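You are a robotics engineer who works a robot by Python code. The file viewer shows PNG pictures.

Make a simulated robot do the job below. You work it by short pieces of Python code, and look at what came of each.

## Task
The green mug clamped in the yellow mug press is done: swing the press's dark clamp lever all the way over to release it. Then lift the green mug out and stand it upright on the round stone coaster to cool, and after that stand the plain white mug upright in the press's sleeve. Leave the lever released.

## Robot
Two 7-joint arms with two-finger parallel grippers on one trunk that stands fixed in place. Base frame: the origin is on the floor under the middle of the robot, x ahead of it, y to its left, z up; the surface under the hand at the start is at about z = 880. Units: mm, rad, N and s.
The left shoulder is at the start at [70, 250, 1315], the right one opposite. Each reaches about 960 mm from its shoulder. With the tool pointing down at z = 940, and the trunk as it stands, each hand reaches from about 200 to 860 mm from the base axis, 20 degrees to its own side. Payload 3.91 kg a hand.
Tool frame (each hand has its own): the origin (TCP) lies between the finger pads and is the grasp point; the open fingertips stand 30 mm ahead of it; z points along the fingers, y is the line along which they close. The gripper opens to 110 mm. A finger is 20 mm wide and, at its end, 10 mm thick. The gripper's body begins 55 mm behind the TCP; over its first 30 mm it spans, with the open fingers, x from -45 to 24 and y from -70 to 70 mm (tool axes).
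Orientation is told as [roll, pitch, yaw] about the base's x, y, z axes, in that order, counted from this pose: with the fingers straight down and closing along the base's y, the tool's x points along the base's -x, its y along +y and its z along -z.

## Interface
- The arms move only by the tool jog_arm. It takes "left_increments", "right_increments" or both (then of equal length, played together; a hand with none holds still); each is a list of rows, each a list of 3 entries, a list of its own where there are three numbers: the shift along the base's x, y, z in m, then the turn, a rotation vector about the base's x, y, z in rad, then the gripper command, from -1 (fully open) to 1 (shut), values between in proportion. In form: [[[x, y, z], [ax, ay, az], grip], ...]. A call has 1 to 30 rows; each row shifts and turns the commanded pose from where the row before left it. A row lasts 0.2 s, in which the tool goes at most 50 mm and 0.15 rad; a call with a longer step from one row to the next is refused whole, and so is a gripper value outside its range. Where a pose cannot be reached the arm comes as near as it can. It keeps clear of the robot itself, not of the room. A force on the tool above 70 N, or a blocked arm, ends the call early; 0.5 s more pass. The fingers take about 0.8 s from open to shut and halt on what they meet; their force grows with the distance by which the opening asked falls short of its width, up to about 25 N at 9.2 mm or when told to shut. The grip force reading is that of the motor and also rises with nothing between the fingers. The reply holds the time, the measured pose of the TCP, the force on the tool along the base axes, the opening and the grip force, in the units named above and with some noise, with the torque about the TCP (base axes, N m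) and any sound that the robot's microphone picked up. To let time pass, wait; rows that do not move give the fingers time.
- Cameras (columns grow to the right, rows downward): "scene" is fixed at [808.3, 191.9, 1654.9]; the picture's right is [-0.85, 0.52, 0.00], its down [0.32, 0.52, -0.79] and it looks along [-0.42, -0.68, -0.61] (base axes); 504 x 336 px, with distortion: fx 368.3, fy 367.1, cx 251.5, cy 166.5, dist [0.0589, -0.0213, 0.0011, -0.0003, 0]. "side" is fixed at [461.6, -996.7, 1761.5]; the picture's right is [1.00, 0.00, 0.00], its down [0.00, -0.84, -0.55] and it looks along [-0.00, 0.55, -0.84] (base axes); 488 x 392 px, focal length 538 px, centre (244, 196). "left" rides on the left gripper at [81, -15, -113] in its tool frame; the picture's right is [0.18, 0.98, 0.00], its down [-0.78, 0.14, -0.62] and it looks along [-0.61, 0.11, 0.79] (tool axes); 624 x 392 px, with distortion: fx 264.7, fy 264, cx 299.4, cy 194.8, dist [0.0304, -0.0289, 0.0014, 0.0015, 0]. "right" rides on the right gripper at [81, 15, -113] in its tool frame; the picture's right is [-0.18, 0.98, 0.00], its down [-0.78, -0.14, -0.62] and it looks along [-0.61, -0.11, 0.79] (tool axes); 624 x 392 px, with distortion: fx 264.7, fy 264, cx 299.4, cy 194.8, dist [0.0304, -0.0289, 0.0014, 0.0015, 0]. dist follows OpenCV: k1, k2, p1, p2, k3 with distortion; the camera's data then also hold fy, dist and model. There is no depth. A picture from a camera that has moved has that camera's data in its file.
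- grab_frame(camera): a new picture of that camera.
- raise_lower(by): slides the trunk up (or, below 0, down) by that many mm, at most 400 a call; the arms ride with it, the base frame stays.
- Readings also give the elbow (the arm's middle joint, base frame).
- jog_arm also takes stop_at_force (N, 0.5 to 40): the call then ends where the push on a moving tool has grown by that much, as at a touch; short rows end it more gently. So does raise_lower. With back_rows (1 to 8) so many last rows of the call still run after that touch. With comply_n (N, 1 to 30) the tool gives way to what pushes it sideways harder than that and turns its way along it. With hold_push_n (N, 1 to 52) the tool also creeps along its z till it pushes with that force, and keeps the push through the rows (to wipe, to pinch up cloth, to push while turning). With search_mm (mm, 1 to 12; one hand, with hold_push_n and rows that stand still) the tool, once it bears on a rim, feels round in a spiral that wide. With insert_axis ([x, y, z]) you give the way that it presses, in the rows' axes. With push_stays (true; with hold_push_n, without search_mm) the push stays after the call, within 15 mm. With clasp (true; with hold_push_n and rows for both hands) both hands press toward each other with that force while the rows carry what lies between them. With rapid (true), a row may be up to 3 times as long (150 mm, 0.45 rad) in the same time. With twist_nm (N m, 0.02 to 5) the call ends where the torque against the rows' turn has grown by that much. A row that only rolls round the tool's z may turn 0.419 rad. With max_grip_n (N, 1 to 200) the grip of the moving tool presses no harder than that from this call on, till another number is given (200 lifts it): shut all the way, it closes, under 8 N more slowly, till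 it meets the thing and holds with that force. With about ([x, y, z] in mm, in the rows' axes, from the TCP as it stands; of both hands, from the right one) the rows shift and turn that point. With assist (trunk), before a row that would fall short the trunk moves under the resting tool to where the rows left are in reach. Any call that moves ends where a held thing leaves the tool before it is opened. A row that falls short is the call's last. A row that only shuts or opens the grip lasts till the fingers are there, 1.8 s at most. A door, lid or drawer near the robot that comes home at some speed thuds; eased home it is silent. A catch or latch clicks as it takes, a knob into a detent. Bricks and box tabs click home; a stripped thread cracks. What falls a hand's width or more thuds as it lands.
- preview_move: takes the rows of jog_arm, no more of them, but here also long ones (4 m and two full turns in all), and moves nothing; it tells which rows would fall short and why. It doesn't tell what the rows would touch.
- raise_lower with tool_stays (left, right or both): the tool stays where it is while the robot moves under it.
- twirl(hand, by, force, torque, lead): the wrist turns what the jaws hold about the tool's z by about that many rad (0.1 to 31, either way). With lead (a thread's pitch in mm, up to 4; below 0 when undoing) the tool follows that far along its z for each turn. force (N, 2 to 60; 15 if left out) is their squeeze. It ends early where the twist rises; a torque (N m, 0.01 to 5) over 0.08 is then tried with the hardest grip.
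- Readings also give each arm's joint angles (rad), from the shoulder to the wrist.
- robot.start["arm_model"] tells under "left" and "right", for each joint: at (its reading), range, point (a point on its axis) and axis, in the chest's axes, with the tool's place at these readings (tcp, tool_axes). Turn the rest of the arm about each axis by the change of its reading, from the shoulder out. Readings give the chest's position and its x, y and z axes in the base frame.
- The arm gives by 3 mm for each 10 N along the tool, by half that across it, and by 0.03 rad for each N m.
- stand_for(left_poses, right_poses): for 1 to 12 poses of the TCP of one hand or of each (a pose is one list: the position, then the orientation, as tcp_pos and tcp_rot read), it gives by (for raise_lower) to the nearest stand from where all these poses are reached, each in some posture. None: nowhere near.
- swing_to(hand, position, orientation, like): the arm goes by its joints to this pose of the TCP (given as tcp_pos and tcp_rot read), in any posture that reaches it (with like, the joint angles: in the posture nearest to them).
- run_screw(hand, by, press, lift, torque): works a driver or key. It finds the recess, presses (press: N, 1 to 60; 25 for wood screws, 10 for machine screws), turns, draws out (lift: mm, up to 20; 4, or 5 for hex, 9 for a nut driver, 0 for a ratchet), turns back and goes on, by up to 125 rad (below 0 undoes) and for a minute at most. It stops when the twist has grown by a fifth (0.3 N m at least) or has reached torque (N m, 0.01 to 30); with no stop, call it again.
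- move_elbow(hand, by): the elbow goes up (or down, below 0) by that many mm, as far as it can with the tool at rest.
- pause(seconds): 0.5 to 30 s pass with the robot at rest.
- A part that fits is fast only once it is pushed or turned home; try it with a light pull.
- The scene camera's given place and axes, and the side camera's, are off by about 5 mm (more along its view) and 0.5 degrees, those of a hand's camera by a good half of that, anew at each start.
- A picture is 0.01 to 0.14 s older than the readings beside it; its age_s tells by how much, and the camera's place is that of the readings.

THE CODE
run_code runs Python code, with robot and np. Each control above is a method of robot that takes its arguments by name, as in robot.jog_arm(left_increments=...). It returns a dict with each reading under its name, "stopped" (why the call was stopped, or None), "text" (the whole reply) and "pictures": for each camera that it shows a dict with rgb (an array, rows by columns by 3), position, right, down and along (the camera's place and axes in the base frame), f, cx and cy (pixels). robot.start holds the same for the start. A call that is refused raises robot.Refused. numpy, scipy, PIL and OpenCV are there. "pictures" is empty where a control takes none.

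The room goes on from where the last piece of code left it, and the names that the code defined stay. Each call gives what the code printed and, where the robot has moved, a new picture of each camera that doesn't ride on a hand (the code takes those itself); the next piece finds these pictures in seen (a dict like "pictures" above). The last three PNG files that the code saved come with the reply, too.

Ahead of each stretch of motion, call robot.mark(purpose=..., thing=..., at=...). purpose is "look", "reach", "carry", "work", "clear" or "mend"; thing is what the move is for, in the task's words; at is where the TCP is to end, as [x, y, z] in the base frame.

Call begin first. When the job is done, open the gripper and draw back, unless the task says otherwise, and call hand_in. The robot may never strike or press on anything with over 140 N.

Request:
begin()

```text
The code runs in /workdir/runs/start0.
clock: 0.0
left_tcp_pos: [499.2, -40.0, 1309.3]
left_tcp_rot: [0.002, 0.002, 0.0]
left_contact_force: [-0.2, 0.7, 0.2]
left_moment: [-0.01, 0.04, 0.02]
left_grip_width: 109.9
left_grasp_force: 0.1
left_joint angles: [1.744, 0.206, -1.283, 1.674, -1.363, 1.869, -1.618]
left_elbow: [460.6, 313.0, 1385.3]
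right_tcp_pos: [480.7, -515.5, 1333.2]
right_tcp_rot: [0.0, 0.002, 0.0]
right_contact_force: [-0.4, 1.1, -0.4]
right_moment: [-0.01, -0.01, -0.01]
right_grip_width: 110.2
right_grasp_force: 0.0
right_joint angles: [2.032, 1.347, -1.548, 1.74, -1.381, 2.014, -2.705]
right_elbow: [165.0, -635.9, 1362.3]
trunk travel left (down, up): [-750.0, 190.0]
chest position: [4.8, -1.5, 1313.6]
chest axes: [[1.0, 0.0, -0.0035], [0.0, 1.0, 0.0019], [0.0035, -0.0019, 1.0]]
at 0 s; pictures: scene, side
```

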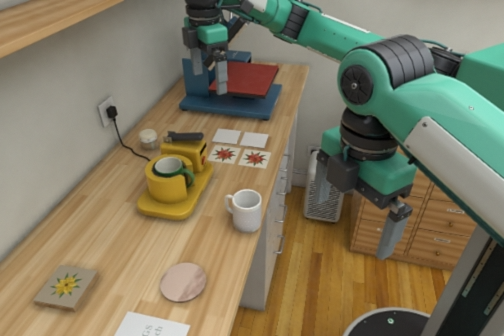

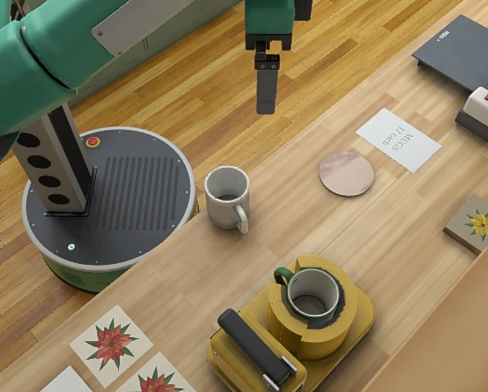

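```python
from PIL import Image
import cv2, json
print({k:(v if k not in('pictures',) else None) for k,v in robot.start.items()})
P={}
for c in ['scene','side','left','right']:
    r=robot.grab_frame(camera=c)
    p=r['pictures'][c]; P[c]=p
    print(c,{k:v for k,v in p.items() if k!='rgb'})
def save(p,name,s=2,box=None):
    im=Image.fromarray(p['rgb'] if isinstance(p,dict) else p)
    if box: im=im.crop(box)
    im=im.resize((int(im.width*s),int(im.height*s)),Image.BICUBIC); im.save(name)
save(P['left'],'left.png');save(P['right'],'right.png');save(P['side'],'side.png',5,(180,140,400,392))
```

```text
{'stopped': None, 'text': 'clock: 0.0\nleft_tcp_pos: [499.2, -40.0, 1309.3]\nleft_tcp_rot: [0.002, 0.002, 0.0]\nleft_contact_force: [-0.2, 0.7, 0.2]\nleft_moment: [-0.01, 0.04, 0.02]\nleft_grip_width: 109.9\nleft_grasp_force: 0.1\nleft_joint angles: [1.744, 0.206, -1.283, 1.674, -1.363, 1.869, -1.618]\nleft_elbow: [460.6, 313.0, 1385.3]\nright_tcp_pos: [480.7, -515.5, 1333.2]\nright_tcp_rot: [0.0, 0.002, 0.0]\nright_contact_force: [-0.4, 1.1, -0.4]\nright_moment: [-0.01, -0.01, -0.01]\nright_grip_width: 110.2\nright_grasp_force: 0.0\nright_joint angles: [2.032, 1.347, -1.548, 1.74, -1.381, 2.014, -2.705]\nright_elbow: [165.0, -635.9, 1362.3]\ntrunk travel left (down, up): [-750.0, 190.0]\nchest position: [4.8, -1.5, 1313.6]\nchest axes: [[1.0, 0.0, -0.0035], [0.0, 1.0, 0.0019], [0.0035, -0.0019, 1.0]]', 'clock': 0.0, 'left_tcp_pos': [499.2, -40.0, 1309.3], 'left_tcp_rot': [0.002, 0.002, 0.0], 'left_contact_force': [-0.2, 0.7, 0.2], 'left_moment': [-0.01, 0.04, 0.02], 'left_grip_width': 109.9, 'left_grasp_force': 0.1, 'left_joint angles': [1.744, 0.206, -1.283, 1.674, -1.363, 1.869, -1.618], 'left_elbow': [460.6, 313.0, 1385.3], 'right_tcp_pos': [480.7, -515.5, 1333.2], 'right_tcp_rot':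 [0.0, 0.002, 0.0], 'right_contact_force': [-0.4, 1.1, -0.4], 'right_moment': [-0.01, -0.01, -0.01], 'right_grip_width': 110.2, 'right_grasp_force': 0.0, 'right_joint angles': [2.032, 1.347, -1.548, 1.74, -1.381, 2.014, -2.705], 'right_elbow': [165.0, -635.9, 1362.3], 'trunk travel left (down, up)': [-750.0, 190.0], 'chest position': [4.8, -1.5, 1313.6], 'chest axes': [[1.0, 0.0, -0.0035], [0.0, 1.0, 0.0019], [0.0035, -0.0019, 1.0]], 'pictures': None, 'arm_model': {'left': {'at': [1.74271, 0.2056, -1.28282, 1.67412, -1.36363, 1.86855, -1.61775], 'range': [[-1.15192, 2.96706], [-0.40143, 2.56563], [-2.56563, 2.56563], [0.03491, 2.51327], [-2.86234, 2.86234], [-2.00713, 2.00713], [-3.00197, 3.00197]], 'point': [[65.3, 176.9, 0.2], [65.3, 252.5, 0.1], [181.0, 277.0, 20.6], [453.8, 315.6, 74.6], [478.3, 204.7, 113.7], [489.2, -35.3, 188.3], [489.5, -35.5, 133.3]], 'axis': [[0.0, -1.0, 0.0019], [-0.1746, 0.0019, 0.9846], [-0.9639, -0.2045, -0.1705], [0.2245, -0.2798, -0.9335], [-0.043, 0.9541, -0.2963], [0.9989, 0.0469, 0.0059], [-0.006, 0.0027, 1.0]], 'slides': [False, False, False, False, False, False, False], 'tcp': [490.3, -35.9, -1.7], 'tool_axes': [[-1.0, 0.0, -0.006], [0.0, 1.0, -0.0027], [0.006, -0.0027, -1.0]]}, 'right': {'at': [2.03087, 1.34792, -1.54776, 1.74062, -1.37986, 2.01394, -2.70491], 'range': [[-1.15192, 2.96706], [-0.40143, 2.56563], [-2.56563, 2.56563], [0.03491, 2.51327], [-2.86234, 2.86234], [-2.00713, 2.00713], [-3.00197, 3.00197]], 'point': [[65.3, -171.9, 0.9], [65.3, -247.5, 1.0], [89.1, -364.5, 13.1], [161.6, -633.1, 50.4], [265.1, -606.2, 105.2], [470.4, -509.7, 214.0], [470.7, -509.9, 159.0]], 'axis': [[0.0, -1.0, 0.0019], [0.4472, -0.0017, -0.8944], [0.1976, -0.9751, 0.1007], [-0.4672, -0.0034, 0.8841], [0.816, 0.3834, 0.4327], [-0.4229, 0.9061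, -0.0053], [0.0061, -0.003, -1.0]], 'slides': [False, False, False, False, False, False, False], 'tcp': [471.5, -510.3, 24.0], 'tool_axes': [[-1.0, -0.0001, -0.0061], [0.0, 1.0, -0.003], [0.0061, -0.003, -1.0]]}}}
scene {'position': array([ 808.3,  191.9, 1654.9]), 'right': array([-0.8517,  0.5241,  0.    ]), 'down': array([ 0.3183,  0.5172, -0.7945]), 'along': array([-0.4164, -0.6766, -0.6073]), 'f': 368.3, 'cx': 251.5, 'cy': 166.5, 'fy': 367.1, 'dist': array([ 0.0589, -0.0213,  0.0011, -0.0003,  0.    ]), 'model': 'radial', 'age_s': 0.062}
side {'position': array([ 461.6, -996.7, 1761.5]), 'right': array([1.    , 0.0046, 0.    ]), 'down': array([ 0.0038, -0.8363, -0.5482]), 'along': array([-0.0025,  0.5482, -0.8363]), 'f': 538.5, 'cx': 244.0, 'cy': 196.0, 'age_s': 0.08}
left {'position': array([ 419.2,  -55.6, 1421.2]), 'right': array([-0.1771,  0.9842,  0.0014]), 'down': array([0.7769, 0.1389, 0.6141]), 'along': array([ 0.6042,  0.1099, -0.7891]), 'f': 264.7, 'cx': 299.4, 'cy': 194.8, 'fy': 264.0, 'dist': array([ 0.0304, -0.0289,  0.0014,  0.0015,  0.    ]), 'model': 'radial', 'age_s': 0.053}
right {'position': array([ 400.5, -501.3, 1445.5]), 'right': array([1.782e-01, 9.840e-01, 6.000e-04]), 'down': array([ 0.7757, -0.1408,  0.6152]), 'along': array([ 0.6054, -0.1091, -0.7884]), 'f': 264.7, 'cx': 299.4, 'cy': 194.8, 'fy': 264.0, 'dist': array([ 0.0304, -0.0289,  0.0014,  0.0015,  0.    ]), 'model': 'radial', 'age_s': 0.023}
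at 0 s; pictures: left.png, right.png, side.png
```

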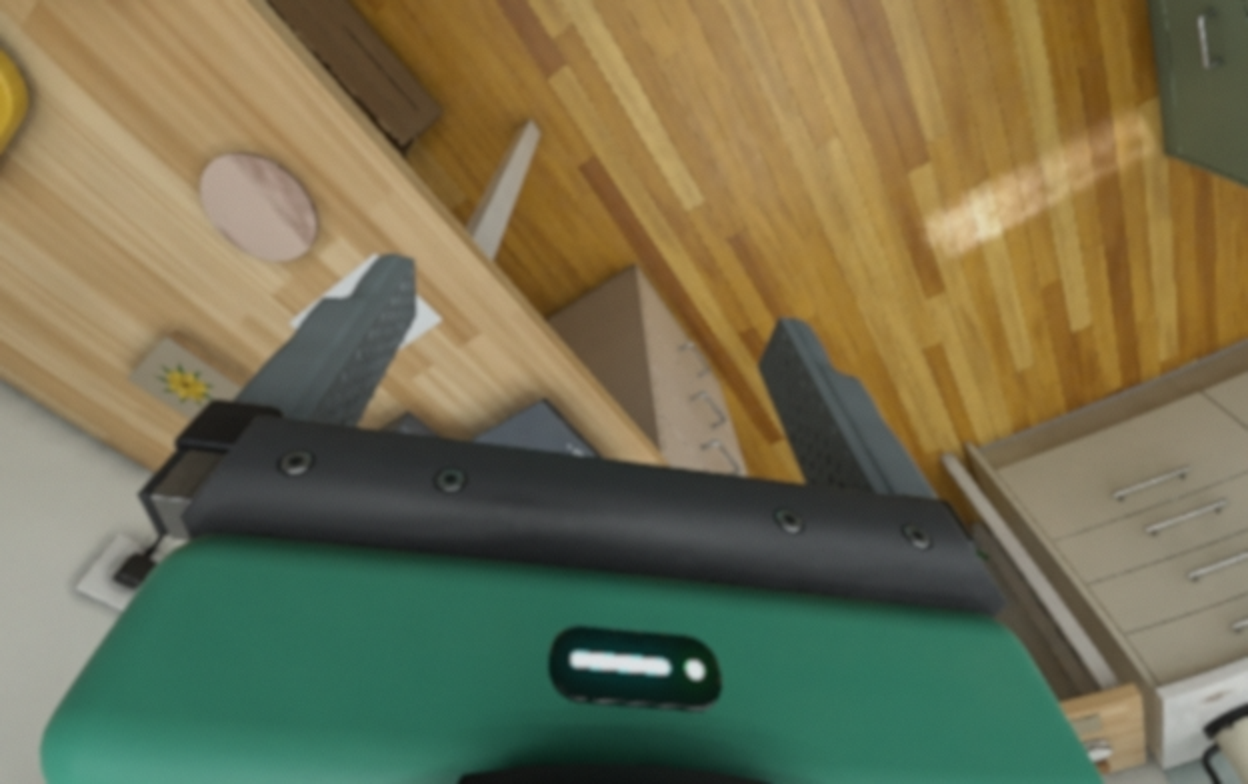

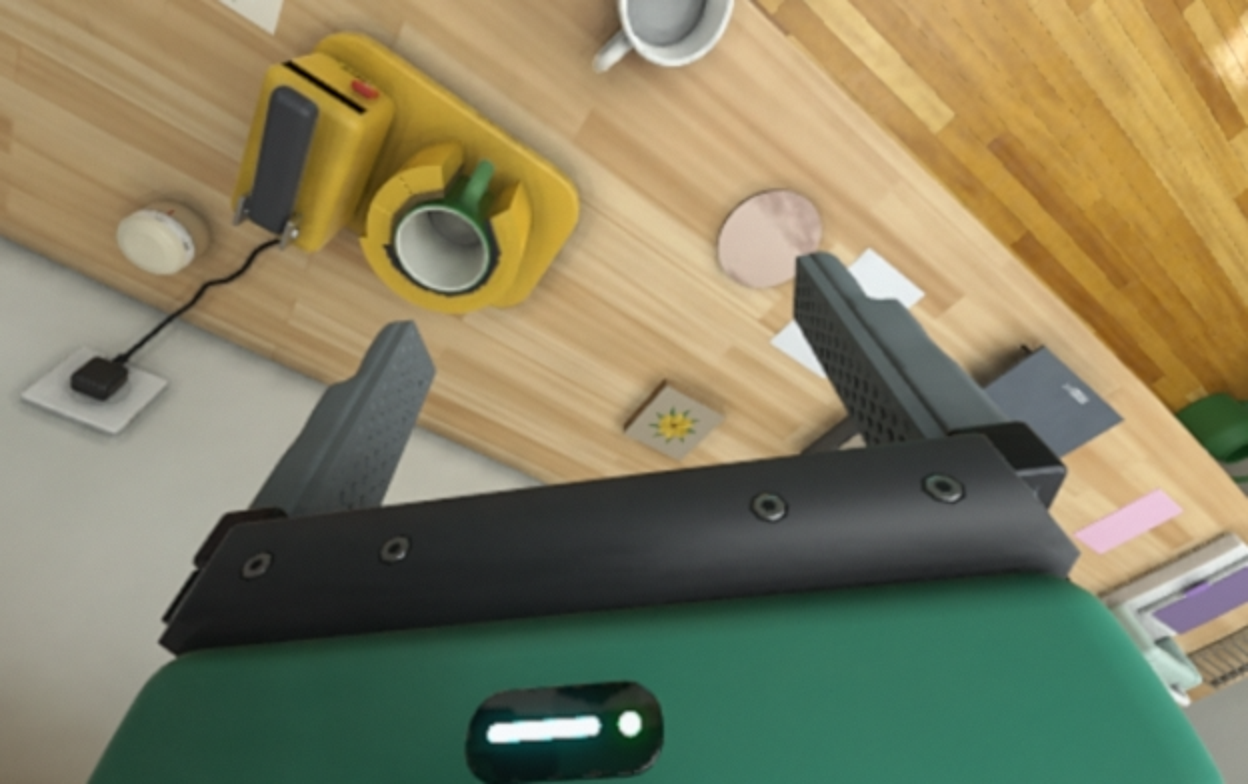

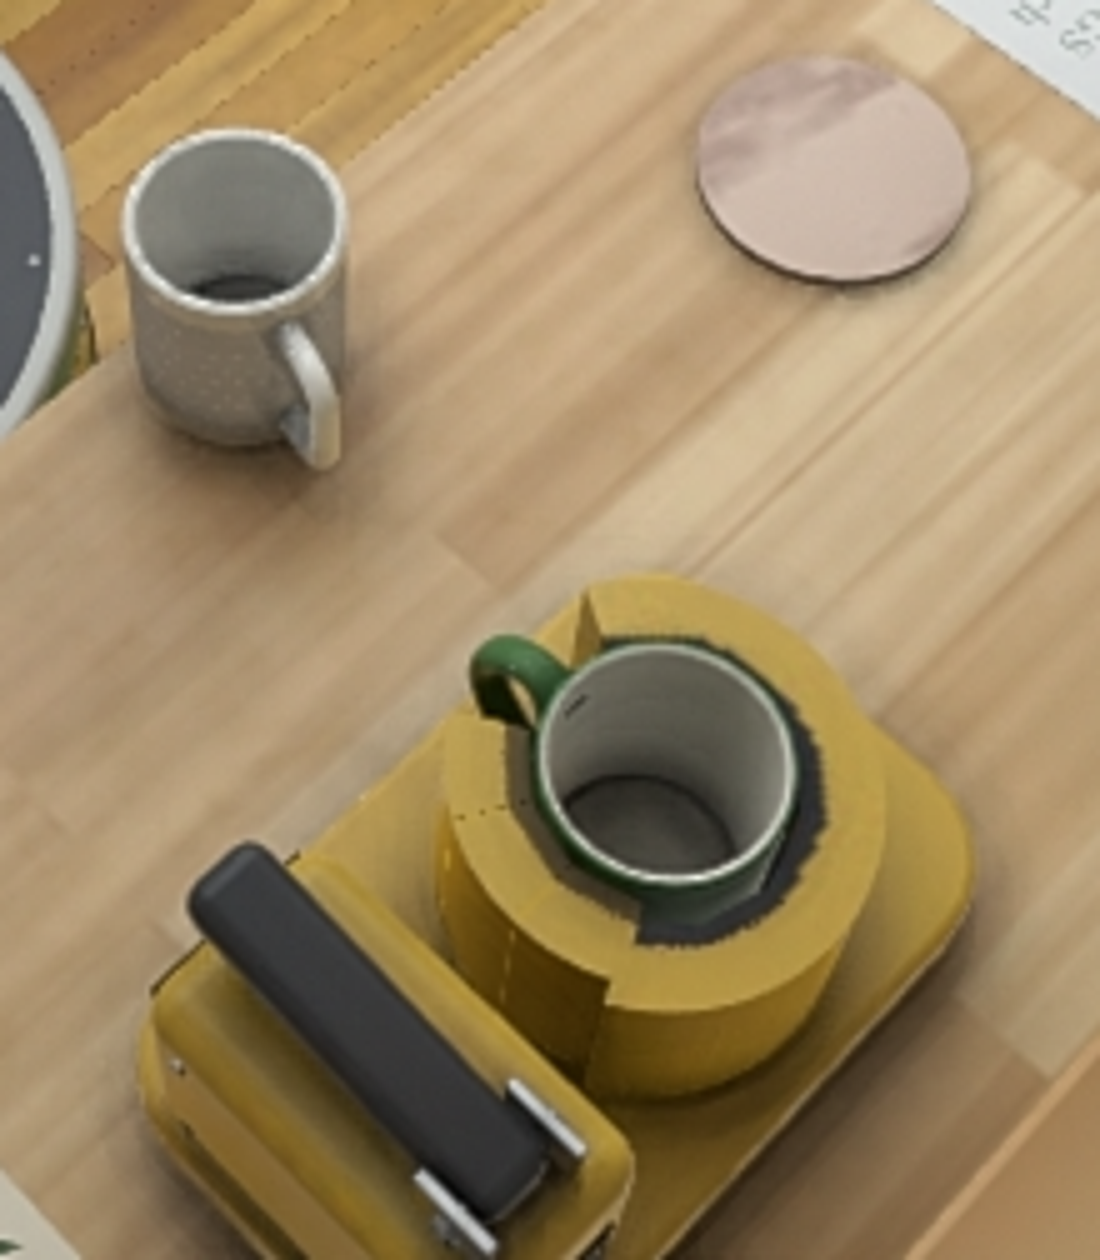

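```python
def avg(c,n=6):
    ps=[robot.grab_frame(camera=c)['pictures'][c] for i in range(n)]
    p=dict(ps[0]); p['rgb']=np.mean([q['rgb'].astype(float) for q in ps],0).round().astype(np.uint8); return p
for c in ['scene','side','right']: P[c]=avg(c)
from PIL import ImageDraw
def zoom(p,name,box,s,step=10,pts=None,lines=None,grid=True):
    im=Image.fromarray(p['rgb']).crop(box); im=im.resize((int(im.width*s),int(im.height*s)),Image.LANCZOS)
    d=ImageDraw.Draw(im)
    T=lambda u,v:((u+.5-box[0])*s,(v+.5-box[1])*s)
    if grid:
        for u in range((box[0]//step+1)*step,box[2],step):
            x,_=T(u,0); d.line([(x,0),(x,8)],fill=(255,0,0)); d.text((x+2,8),str(u),fill=(255,0,0))
        for v in range((box[1]//step+1)*step,box[3],step):
            _,y=T(0,v); d.line([(0,y),(8,y)],fill=(255,0,0)); d.text((10,y-5),str(v),fill=(255,0,0))
    for L in (lines or []):
        d.line([T(*q) for q in L],fill=(255,0,255),width=1)
    for q in (pts if pts is not None else []):
        x,y=T(*q); d.ellipse([x-2,y-2,x+2,y+2],fill=(255,0,0))
    im.save(name)
zoom(P['scene'],'a.png',(120,110,280,250),8)
zoom(P['right'],'b.png',(100,0,300,170),6)
zoom(P['side'],'c.png',(195,245,385,392),7)
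```

```text
at 0 s; pictures: a.png, b.png, c.png
```

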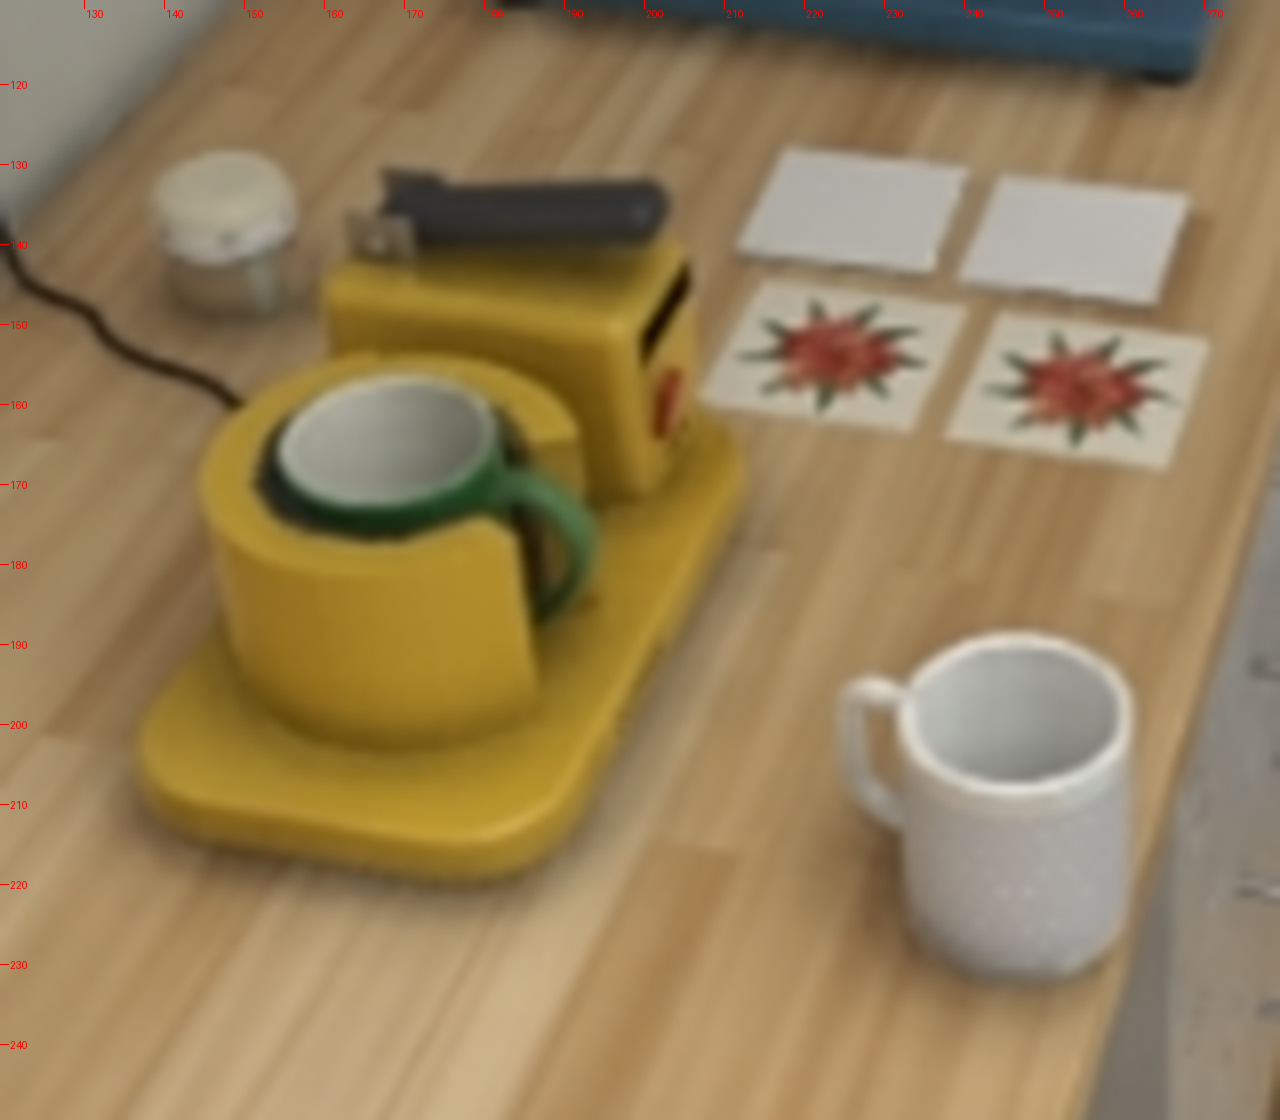

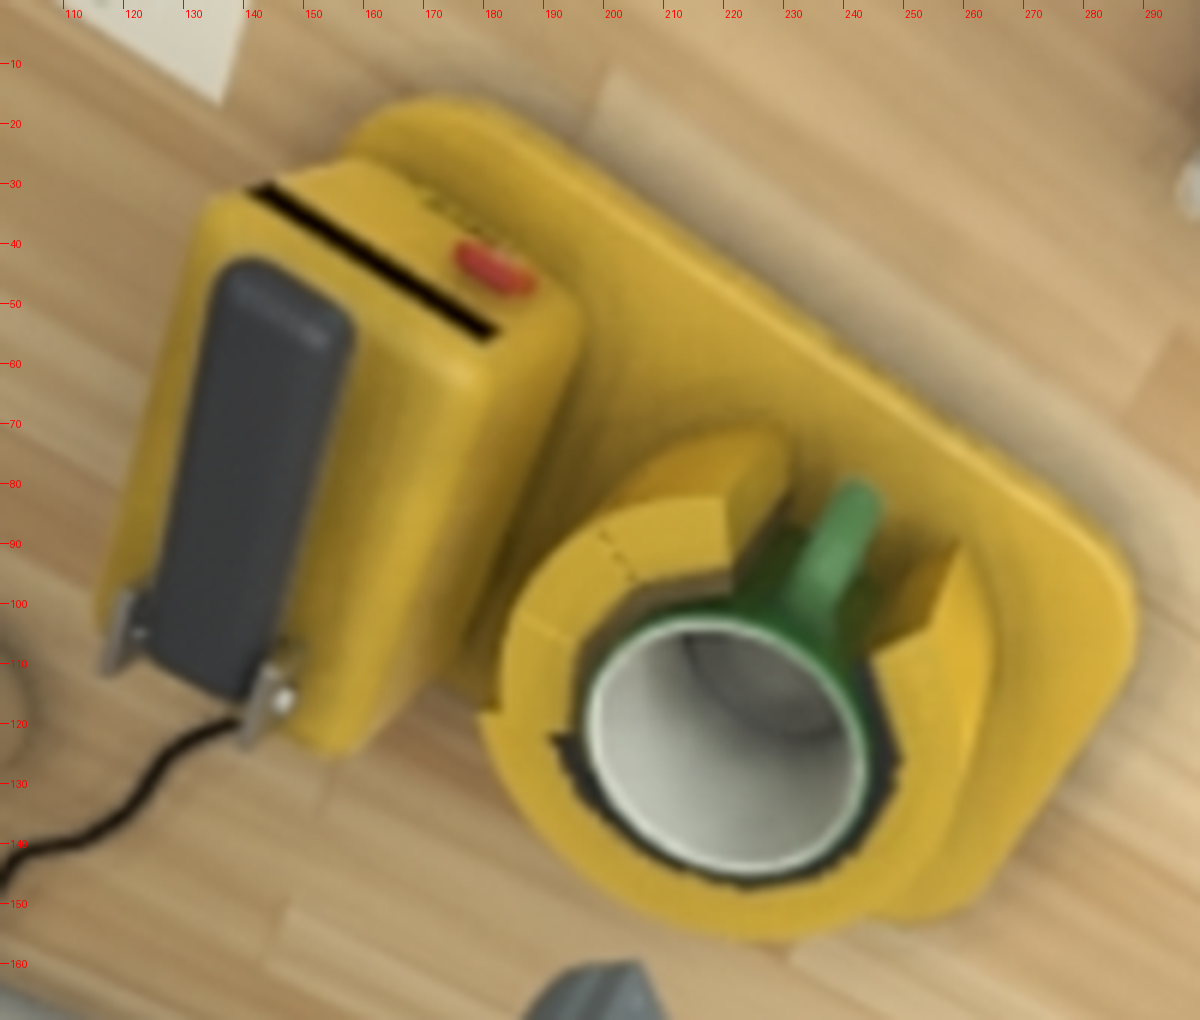

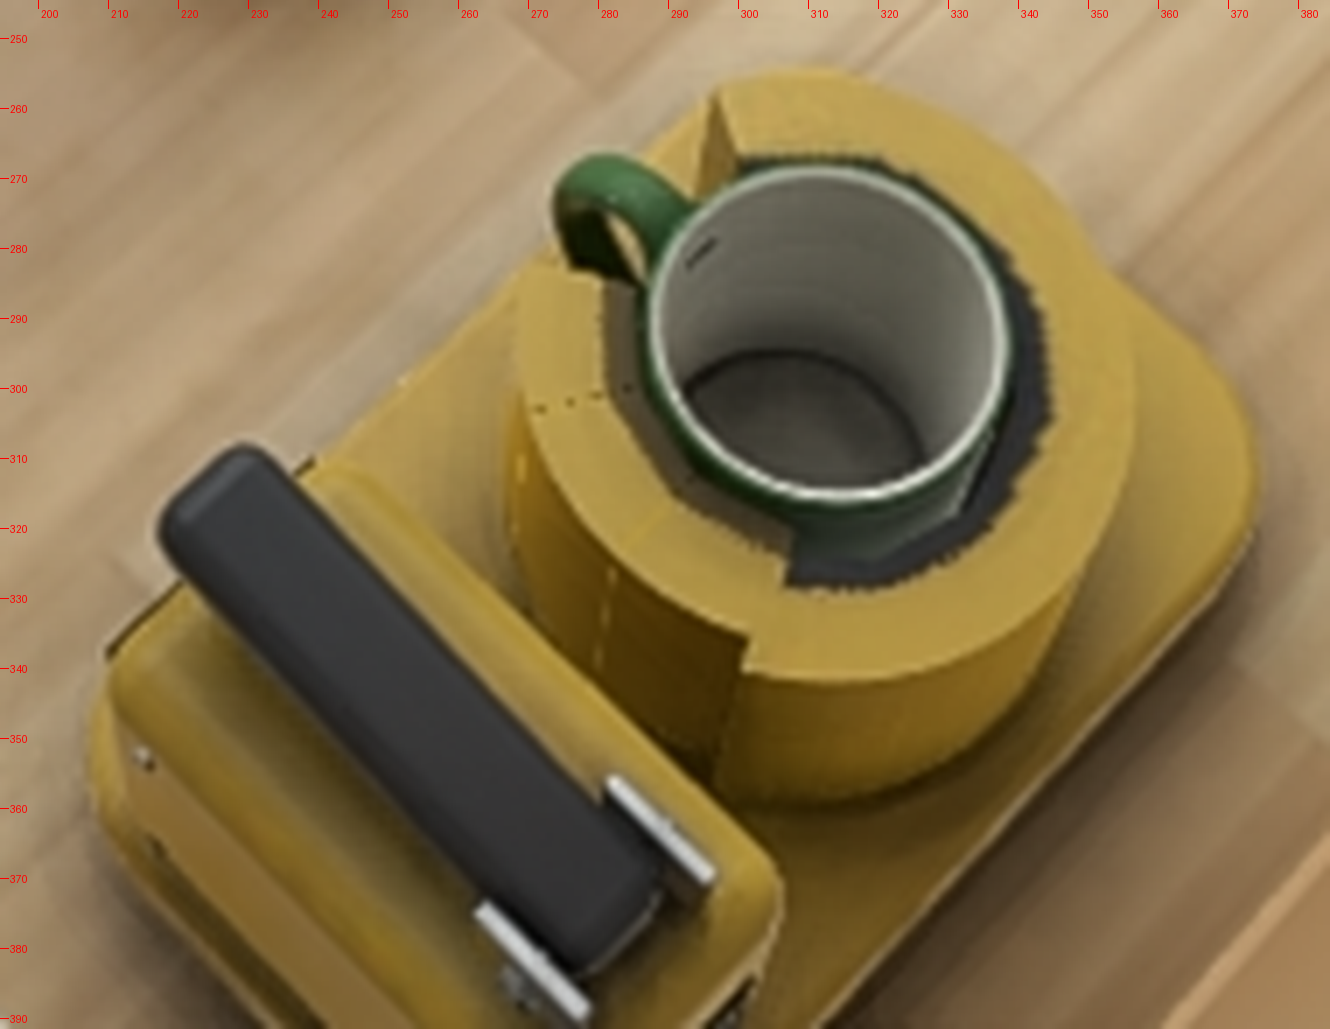

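```python
np.set_printoptions(precision=1,suppress=True)
from scipy.optimize import least_squares
from scipy.spatial.transform import Rotation as Ro
def KD(p):
    return np.array([[p['f'],0,p['cx']],[0,p.get('fy',p['f']),p['cy']],[0,0,1.]]), np.array(p.get('dist',np.zeros(5)),float)
def Rm(p): return np.array([p['right'],p['down'],p['along']],float)
def proj(p,X):
    X=np.atleast_2d(np.array(X,float)); K,D=KD(p)
    c=(X-p['position'])@Rm(p).T
    return cv2.projectPoints(c.reshape(-1,1,3),np.zeros(3),np.zeros(3),K,D)[0].reshape(-1,2)
def ray(p,uv):
    K,D=KD(p); n=cv2.undistortPoints(np.array(uv,float).reshape(1,1,2),K,D).ravel()
    d=Rm(p).T@np.array([n[0],n[1],1]); return d/np.linalg.norm(d)
def onz(p,uv,z):
    d=ray(p,uv); return p['position']+d*(z-p['position'][2])/d[2]
def tri(obs):
    A=np.zeros((3,3));b=np.zeros(3)
    for p,uv in obs:
        d=ray(p,uv); M=np.eye(3)-np.outer(d,d); A+=M;b+=M@p['position']
    X=np.linalg.solve(A,b)
    return X,[ (proj(p,X)[0]-uv).round(1).tolist() for p,uv in obs]
sc,sd,rt,lf=P['scene'],P['side'],P['right'],P['left']
A=lambda x,y:(120+x/8-.5,110+y/8-.5)
B=lambda x,y:(100+x/6-.5,0+y/6-.5)
C=lambda x,y:(195+x/7-.5,245+y/7-.5)
print('green rim',tri([(sc,A(388,440)),(rt,B(727,745)),(sd,C(828,333))]))
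print('lever tip top',tri([(sc,A(655,195)),(rt,B(280,312)),(sd,C(210,485))]))
print('lever rear top',tri([(rt,B(195,678)),(sd,C(620,925))]))
print('plate A (near sleeve) rear top',tri([(sc,A(348,215)),(rt,B(243,742)),(sd,C(712,880))]))
print('plate A front top',tri([(sc,A(413,218)),(rt,B(273,668)),(sd,C(612,780))]))
print('plate B rear top',tri([(sc,A(385,172)),(rt,B(106,672)),(sd,C(588,1015))]))
print('plate B front top',tri([(sc,A(445,178)),(rt,B(128,592)),(sd,C(480,907))]))
print('pin A',tri([(sc,A(378,243)),(rt,B(284,700))]))
print('pin B',onz(sd,C(512,985),1020))
print('white rim',tri([(sc,A(1015,714)),(sd,(180+236/5-.5,140+220/5-.5))]))
print('coaster',tri([(sc,(183.5,281.5)),(sd,(180+833/5-.5,140+167/5-.5)),(rt,(769/2-.5,238/2-.5)),(lf,(258/2-.5,207/2-.5))]))
print('sleeve slot corner a',tri([(sc,A(578,437)),(rt,B(724,498)),(sd,C(522,264))]))
print('sleeve slot corner b',tri([(sc,A(515,535)),(rt,B(928,628)),(sd,C(717,92))]))
print('step',tri([(sc,A(378,352)),(rt,B(478,713)),(sd,C(742,670))]))
```

```text
green rim (array([ 563. , -671.6, 1001. ]), [[0.4, 0.3], [-0.1, 1.3], [-0.7, 0.1]])
lever tip top (array([ 431.3, -720. , 1037.9]), [[-0.2, 0.2], [0.1, 0.6], [-1.1, -0.3]])
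lever rear top (array([ 512.3, -801.2, 1016.3]), [[0.6, 0.8], [-1.0, 0.2]])
plate A (near sleeve) rear top (array([ 529.9, -794.2, 1021.8]), [[-0.1, -0.0], [0.7, 0.7], [-1.1, 0.3]])
plate A front top (array([ 511. , -774.7, 1023.8]), [[-0.2, 0.2], [-0.2, 0.5], [-1.2, -0.3]])
plate B rear top (array([ 505.1, -819.6, 1021. ]), [[-0.2, -0.2], [1.2, 0.6], [-1.2, 0.4]])
plate B front top (array([ 486. , -800.1, 1022.5]), [[0.2, -0.3], [1.2, 0.5], [-0.3, 0.6]])
pin A (array([ 522.6, -783.9, 1011.5]), [[0.1, 0.0], [-0.1, 0.1]])
pin B [ 492.4 -813.3 1020. ]
white rim (array([ 428.3, -452.4,  971.6]), [[0.0, 0.0], [-0.0, -0.0]])
coaster (array([ 661.1, -361.6,  880.9]), [[0.5, 0.2], [-1.6, -0.6], [-1.5, 1.9], [0.9, 0.2]])
sleeve slot corner a (array([ 498.4, -650.8,  990.6]), [[0.3, 0.2], [-0.2, 0.8], [-0.3, -0.0]])
sleeve slot corner b (array([ 542.7, -607.4,  990.8]), [[0.2, 0.5], [-0.9, 1.1], [-0.9, -0.6]])
step (array([ 542.2, -742.5,  991.2]), [[-0.1, -0.1], [0.3, 0.1], [-0.3, 0.1]])
at 0 s; pictures: none, as the robot has not moved
```

```python
u=np.array([-1,1,0])/2**.5; v=np.array([1,1,0])/2**.5; Z=np.array([0,0,1.])
piv=np.array([508,-797.5,1011.5])
def L(X): X=np.array(X)-np.array([piv[0],piv[1],0]); return np.array([X@u,X@v,X[2]])
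zoom(sc,'a.png',(0,0,252,200),5,20)
zoom(rt,'b.png',(0,80,300,280),4,20)
zoom(sd,'c.png',(340,200,488,392),5,20)
```

```text
at 0 s; pictures: a.png, b.png, c.png
```

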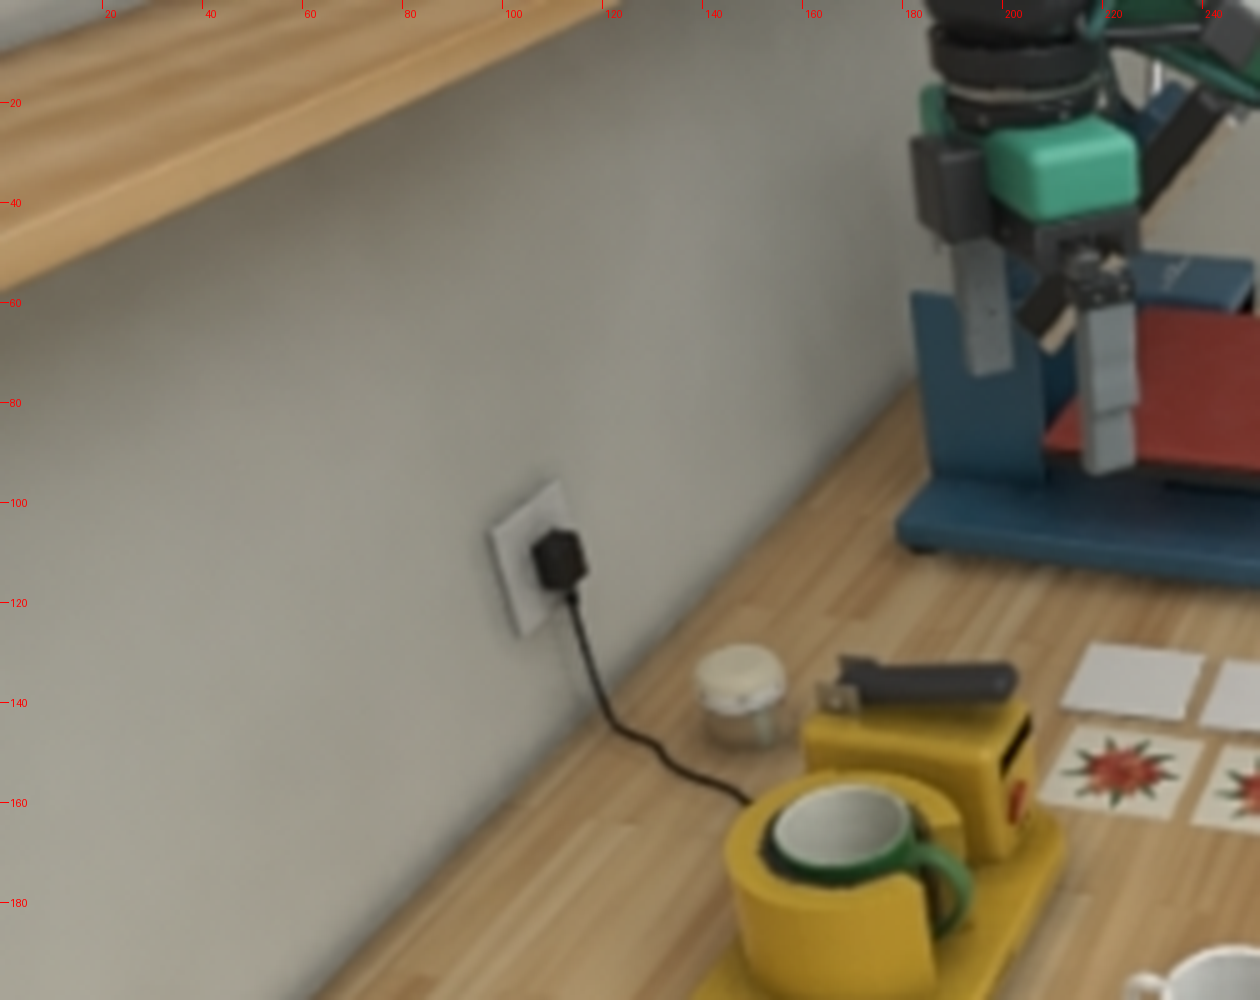

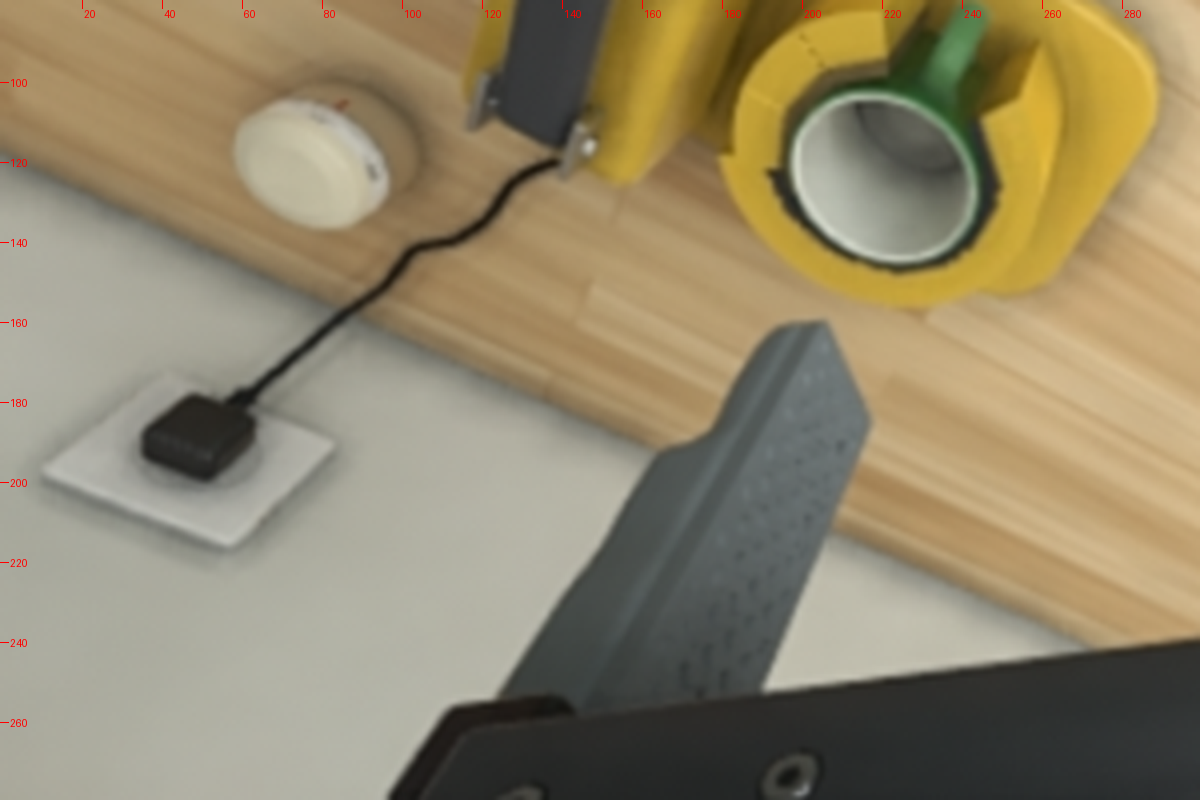

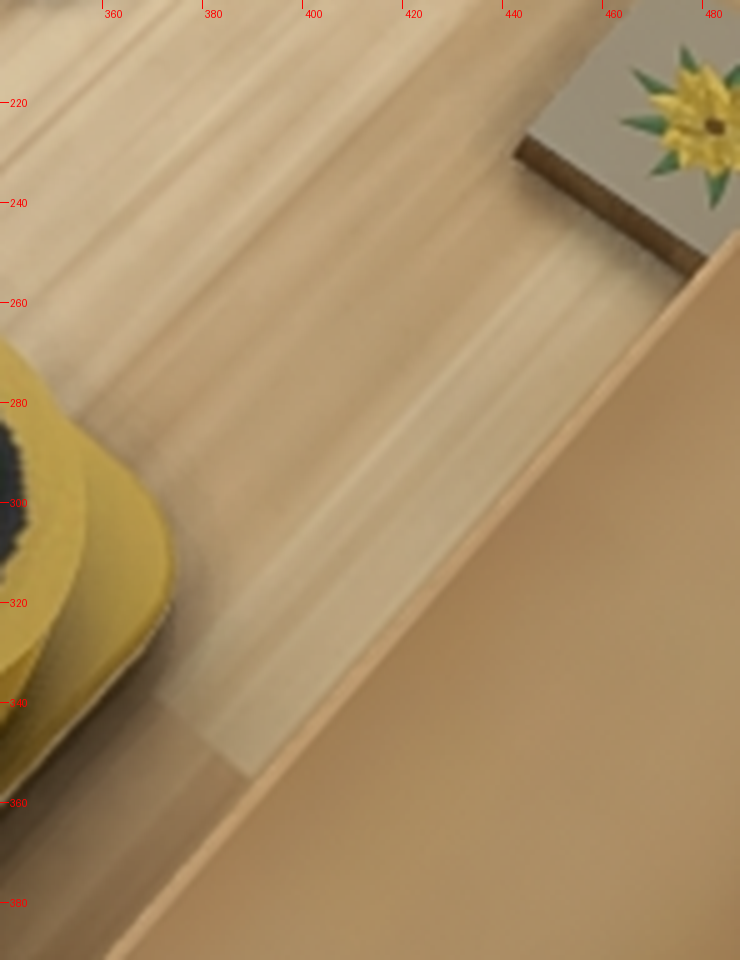

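```python
for uv in [(62,199),(120,141),(182,77)]: print('wall',L(onz(sc,uv,880)))
for uv in [(0,117),(273,242)]: print('wall',L(onz(rt,uv,880)))
# shelf edge: planes
n1=np.cross(ray(sc,(0,47.5)),ray(sc,(112,0))); n2=np.cross(ray(sd,(487,245)),ray(sd,(360,391)))
d=np.cross(n1,n2); d/=np.linalg.norm(d); print('shelf dir',d.round(3).tolist())
X=np.linalg.solve(np.array([n1,n2,v]),[n1@sc['position'],n2@sd['position'],v@piv]); print('shelf edge',X,L(X))
print('jar',L(tri([(sc,(148,134)),(rt,(75,120))])[0]))
print('green',L([563,-671.6,1001]),'white',L([428.3,-452.4,971.6]),'coaster',L([661,-361.6,881]))
def circ(c,r,n=60): 
    a=np.linspace(0,2*np.pi,n); return np.array(c)+np.c_[r*np.cos(a),r*np.sin(a),0*a]
from scipy.ndimage import map_coordinates
def ridge(p,c,r,dr=4,n=48):
    g=p['rgb'].astype(float)[:,:,2]
    pts=[]
    for a in np.linspace(0,2*np.pi,n,endpoint=False):
        rr=np.linspace(r-dr,r+dr,41); X=np.array(c)+np.c_[rr*np.cos(a),rr*np.sin(a),0*rr]
        uv=proj(p,X); val=map_coordinates(g,[uv[:,1],uv[:,0]],order=3,mode='nearest')
        k=val.argmax()
        if 0<k<40: pts.append(uv[k])
    return np.array(pts)
def fitc(obs,c,r):
    def f(x):
        return np.concatenate([[np.linalg.norm(onz(p,q,x[2])[:2]-x[:2])-x[3] for q in pts] for p,pts in obs])
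    s=least_squares(f,[*c,r],loss='soft_l1',f_scale=.5); return s.x,np.std(s.fun)
for nm,c,r,cams in [('g',[563,-671.6,1001],37,[sc,sd,rt]),('w',[428.3,-452.4,971.6],38,[sc,sd])]:
    obs=[(p,ridge(p,c,r,6)) for p in cams]; print(nm,fitc(obs,c,r),[len(o[1]) for o in obs])
    for o in obs:
        s=least_squares(lambda x:[np.linalg.norm(onz(o[0],q,c[2])[:2]-x[:2])-x[2] for q in o[1]],[c[0],c[1],r],loss='soft_l1',f_scale=.5); print('  ',s.x)
zoom(sd,'a.png',(195,155,265,245),12,lines=[proj(sd,circ([428.3,-452.4,971.6],41)),proj(sd,circ([428.3,-452.4,880],41))])
zoom(sd,'b.png',(305,135,390,210),12,lines=[proj(sd,circ([661,-361.6,886],50))])
zoom(sc,'c.png',(150,180,275,310),8,lines=[proj(sc,circ([661,-361.6,886],50)),proj(sc,circ([428.3,-452.4,880],41))])
```

```text
wall [-274.6  220.   880. ]
wall [-268.1 -114.3  880. ]
wall [-262.  -719.8  880. ]
wall [-275.7 -292.8  880. ]
wall [-279.2  424.4  880. ]
shelf dir [0.71, 0.704, 0.012]
shelf edge [ 579.2 -868.7 1411.2] [-100.7    0.  1411.2]
jar [-149.9 -122.3  923.9]
green [  50.1  127.9 1001. ] white [300.4 187.7 971.6] coaster [200.  416.4 881. ]
g (array([ 563.3, -670.7, 1001.4,   37. ]), np.float64(1.663763761652556)) [43, 48, 48]
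   [ 562.1 -673.6   34.6]
   [ 564.1 -670.6   37.3]
   [ 562.8 -670.8   37.5]
w (array([ 427.8, -451.8,  971.8,   37.6]), np.float64(0.4800634993134265)) [48, 48]
   [ 427.4 -451.9   37.3]
   [ 428.  -451.7   37.8]
at 0 s; pictures: a.png, b.png, c.png
```

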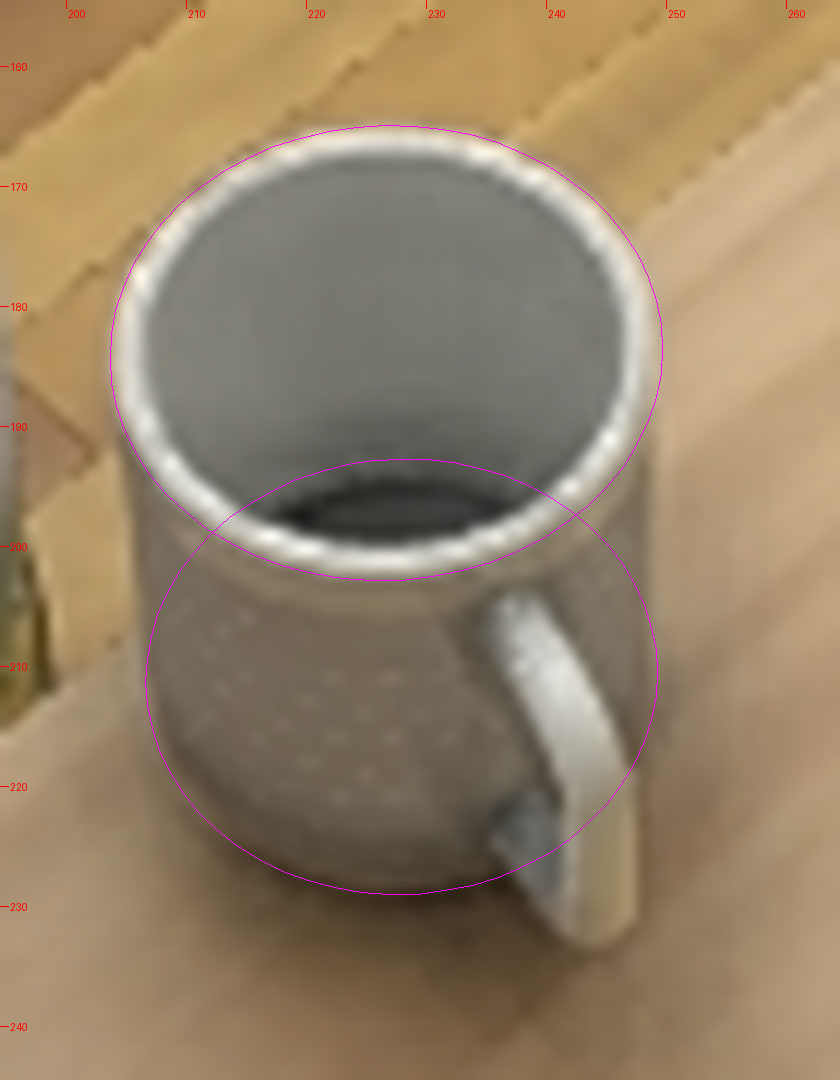

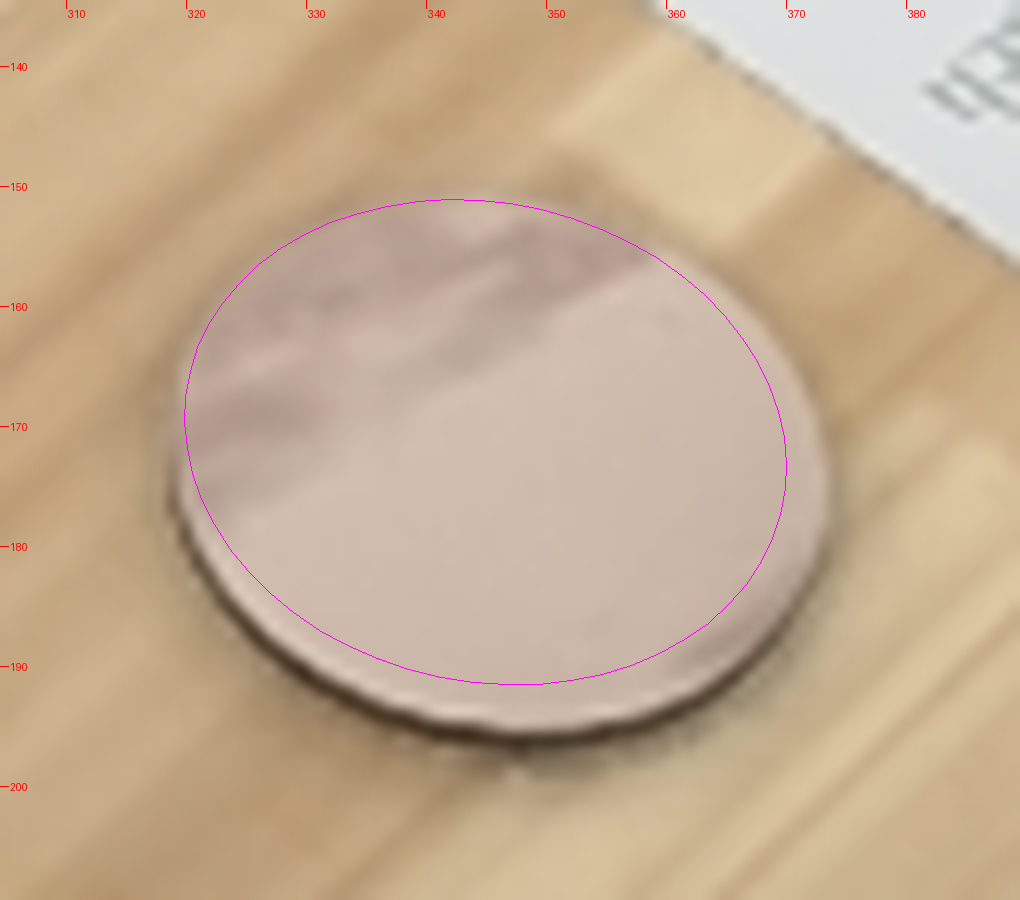

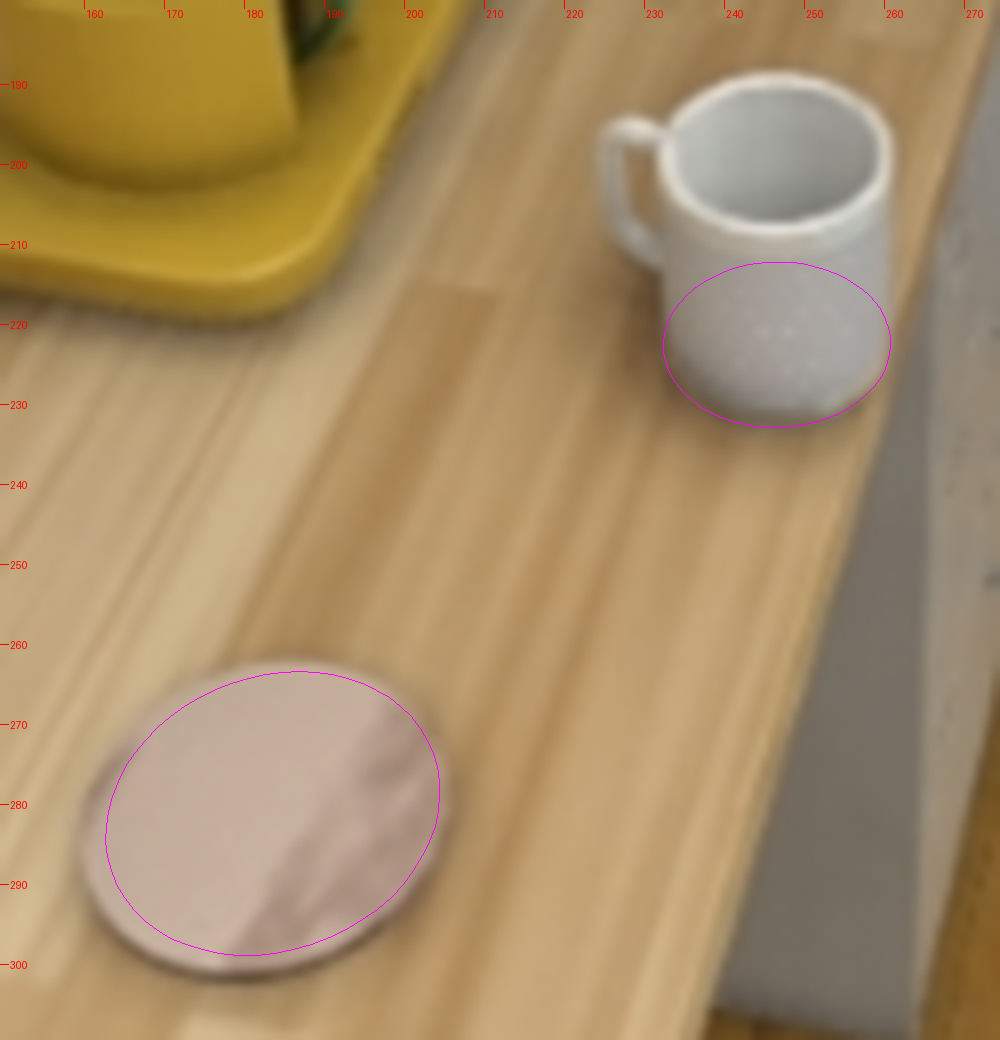

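```python
R0=np.diag([-1.,1,-1])
def Rt(rpy): return Ro.from_euler('xyz',rpy).as_matrix()@R0
def rpy(R): return Ro.from_matrix(R@R0.T).as_euler('xyz')
def Rtool(yaw,phi=0): return Rt([0,-np.radians(phi),np.radians(yaw)])
print(Rtool(-45,65).round(2).tolist())
am=robot.start['arm_model']['right']
def FK(q,chest=np.array([4.8,-1.5,1313.6]),CA=np.array(robot.start['chest axes']).T):
    Rr=np.eye(3);t=np.zeros(3);pts=[]
    for i in range(7):
        a=np.array(am['axis'][i]);a/=np.linalg.norm(a);p=np.array(am['point'][i])
        pts.append(chest+CA@(Rr@p+t))
        Ri=Ro.from_rotvec(a*(q[i]-am['at'][i])).as_matrix()
        t=t+Rr@(p-Ri@p);Rr=Rr@Ri
    return chest+CA@(Rr@np.array(am['tcp'])+t), CA@Rr@np.array(am['tool_axes']).T,pts
print(FK(am['at'])[:2])
def grip(w): return float(np.clip(1-2*w/110,-1,1))
def rows_from(poses,p0,Rs,g):
    rows=[]
    for i,(p,R) in enumerate(poses):
        gi=g[i] if hasattr(g,'__len__') else g
        rows.append([((p-p0)/1000).tolist(),Ro.from_matrix(R@Rs.T).as_rotvec().tolist(),float(gi)]);p0,Rs=p,R
    return rows
def Ld(th): th=np.radians(th); return np.cos(th)*u+np.sin(th)*Z
def phi_of(th): return float(np.interp(th,[10,35,70,120,180],[65,42,28,20,20]))
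def lev(th,r=100,piv=piv):
    R=Rtool(-45,phi_of(th)); return piv+r*Ld(th)-12*R[:,2],R
p0=np.array(robot.start['right_tcp_pos']);Rs=Rt(robot.start['right_tcp_rot'])
g0,Rg=lev(10)
poses=[(g0-60*Rg[:,2],Rg)]+[lev(t) for t in range(10,181,10)]
r=robot.preview_move(right_increments=rows_from(poses,p0,Rs,0)); print(r['text'])
print(g0,L(g0))
for uv,X in [(A(413,258),[511,-774.7]),(A(350,255),[529.9,-794.2])]:
    d=ray(sc,uv); s=np.linalg.norm(np.array(X)-sc['position'][:2])/np.linalg.norm(d[:2]); print(sc['position']+s*d)
```

```text
[[-0.3, 0.71, 0.64], [0.3, 0.71, -0.64], [-0.91, 0.0, -0.42]]
(array([ 476.4, -511.8, 1335. ]), array([[-1., -0.,  0.],
       [-0.,  1., -0.],
       [-0., -0., -1.]]))
right hand would fall short: row 1, 2, 3 (row 1: joint 5 at its end (1 is at the shoulder); short by 28.0 mm and 0.122 rad; another posture of the arm reaches the last pose; with assist the robot looks for a place from which the rows are in reach)
[ 430.7 -720.2 1033.9] [ 109.4    0.  1033.9]
[ 512.5 -775.1 1006. ]
[ 531.6 -794.7 1003. ]
at 0 s; pictures: scene, side
```

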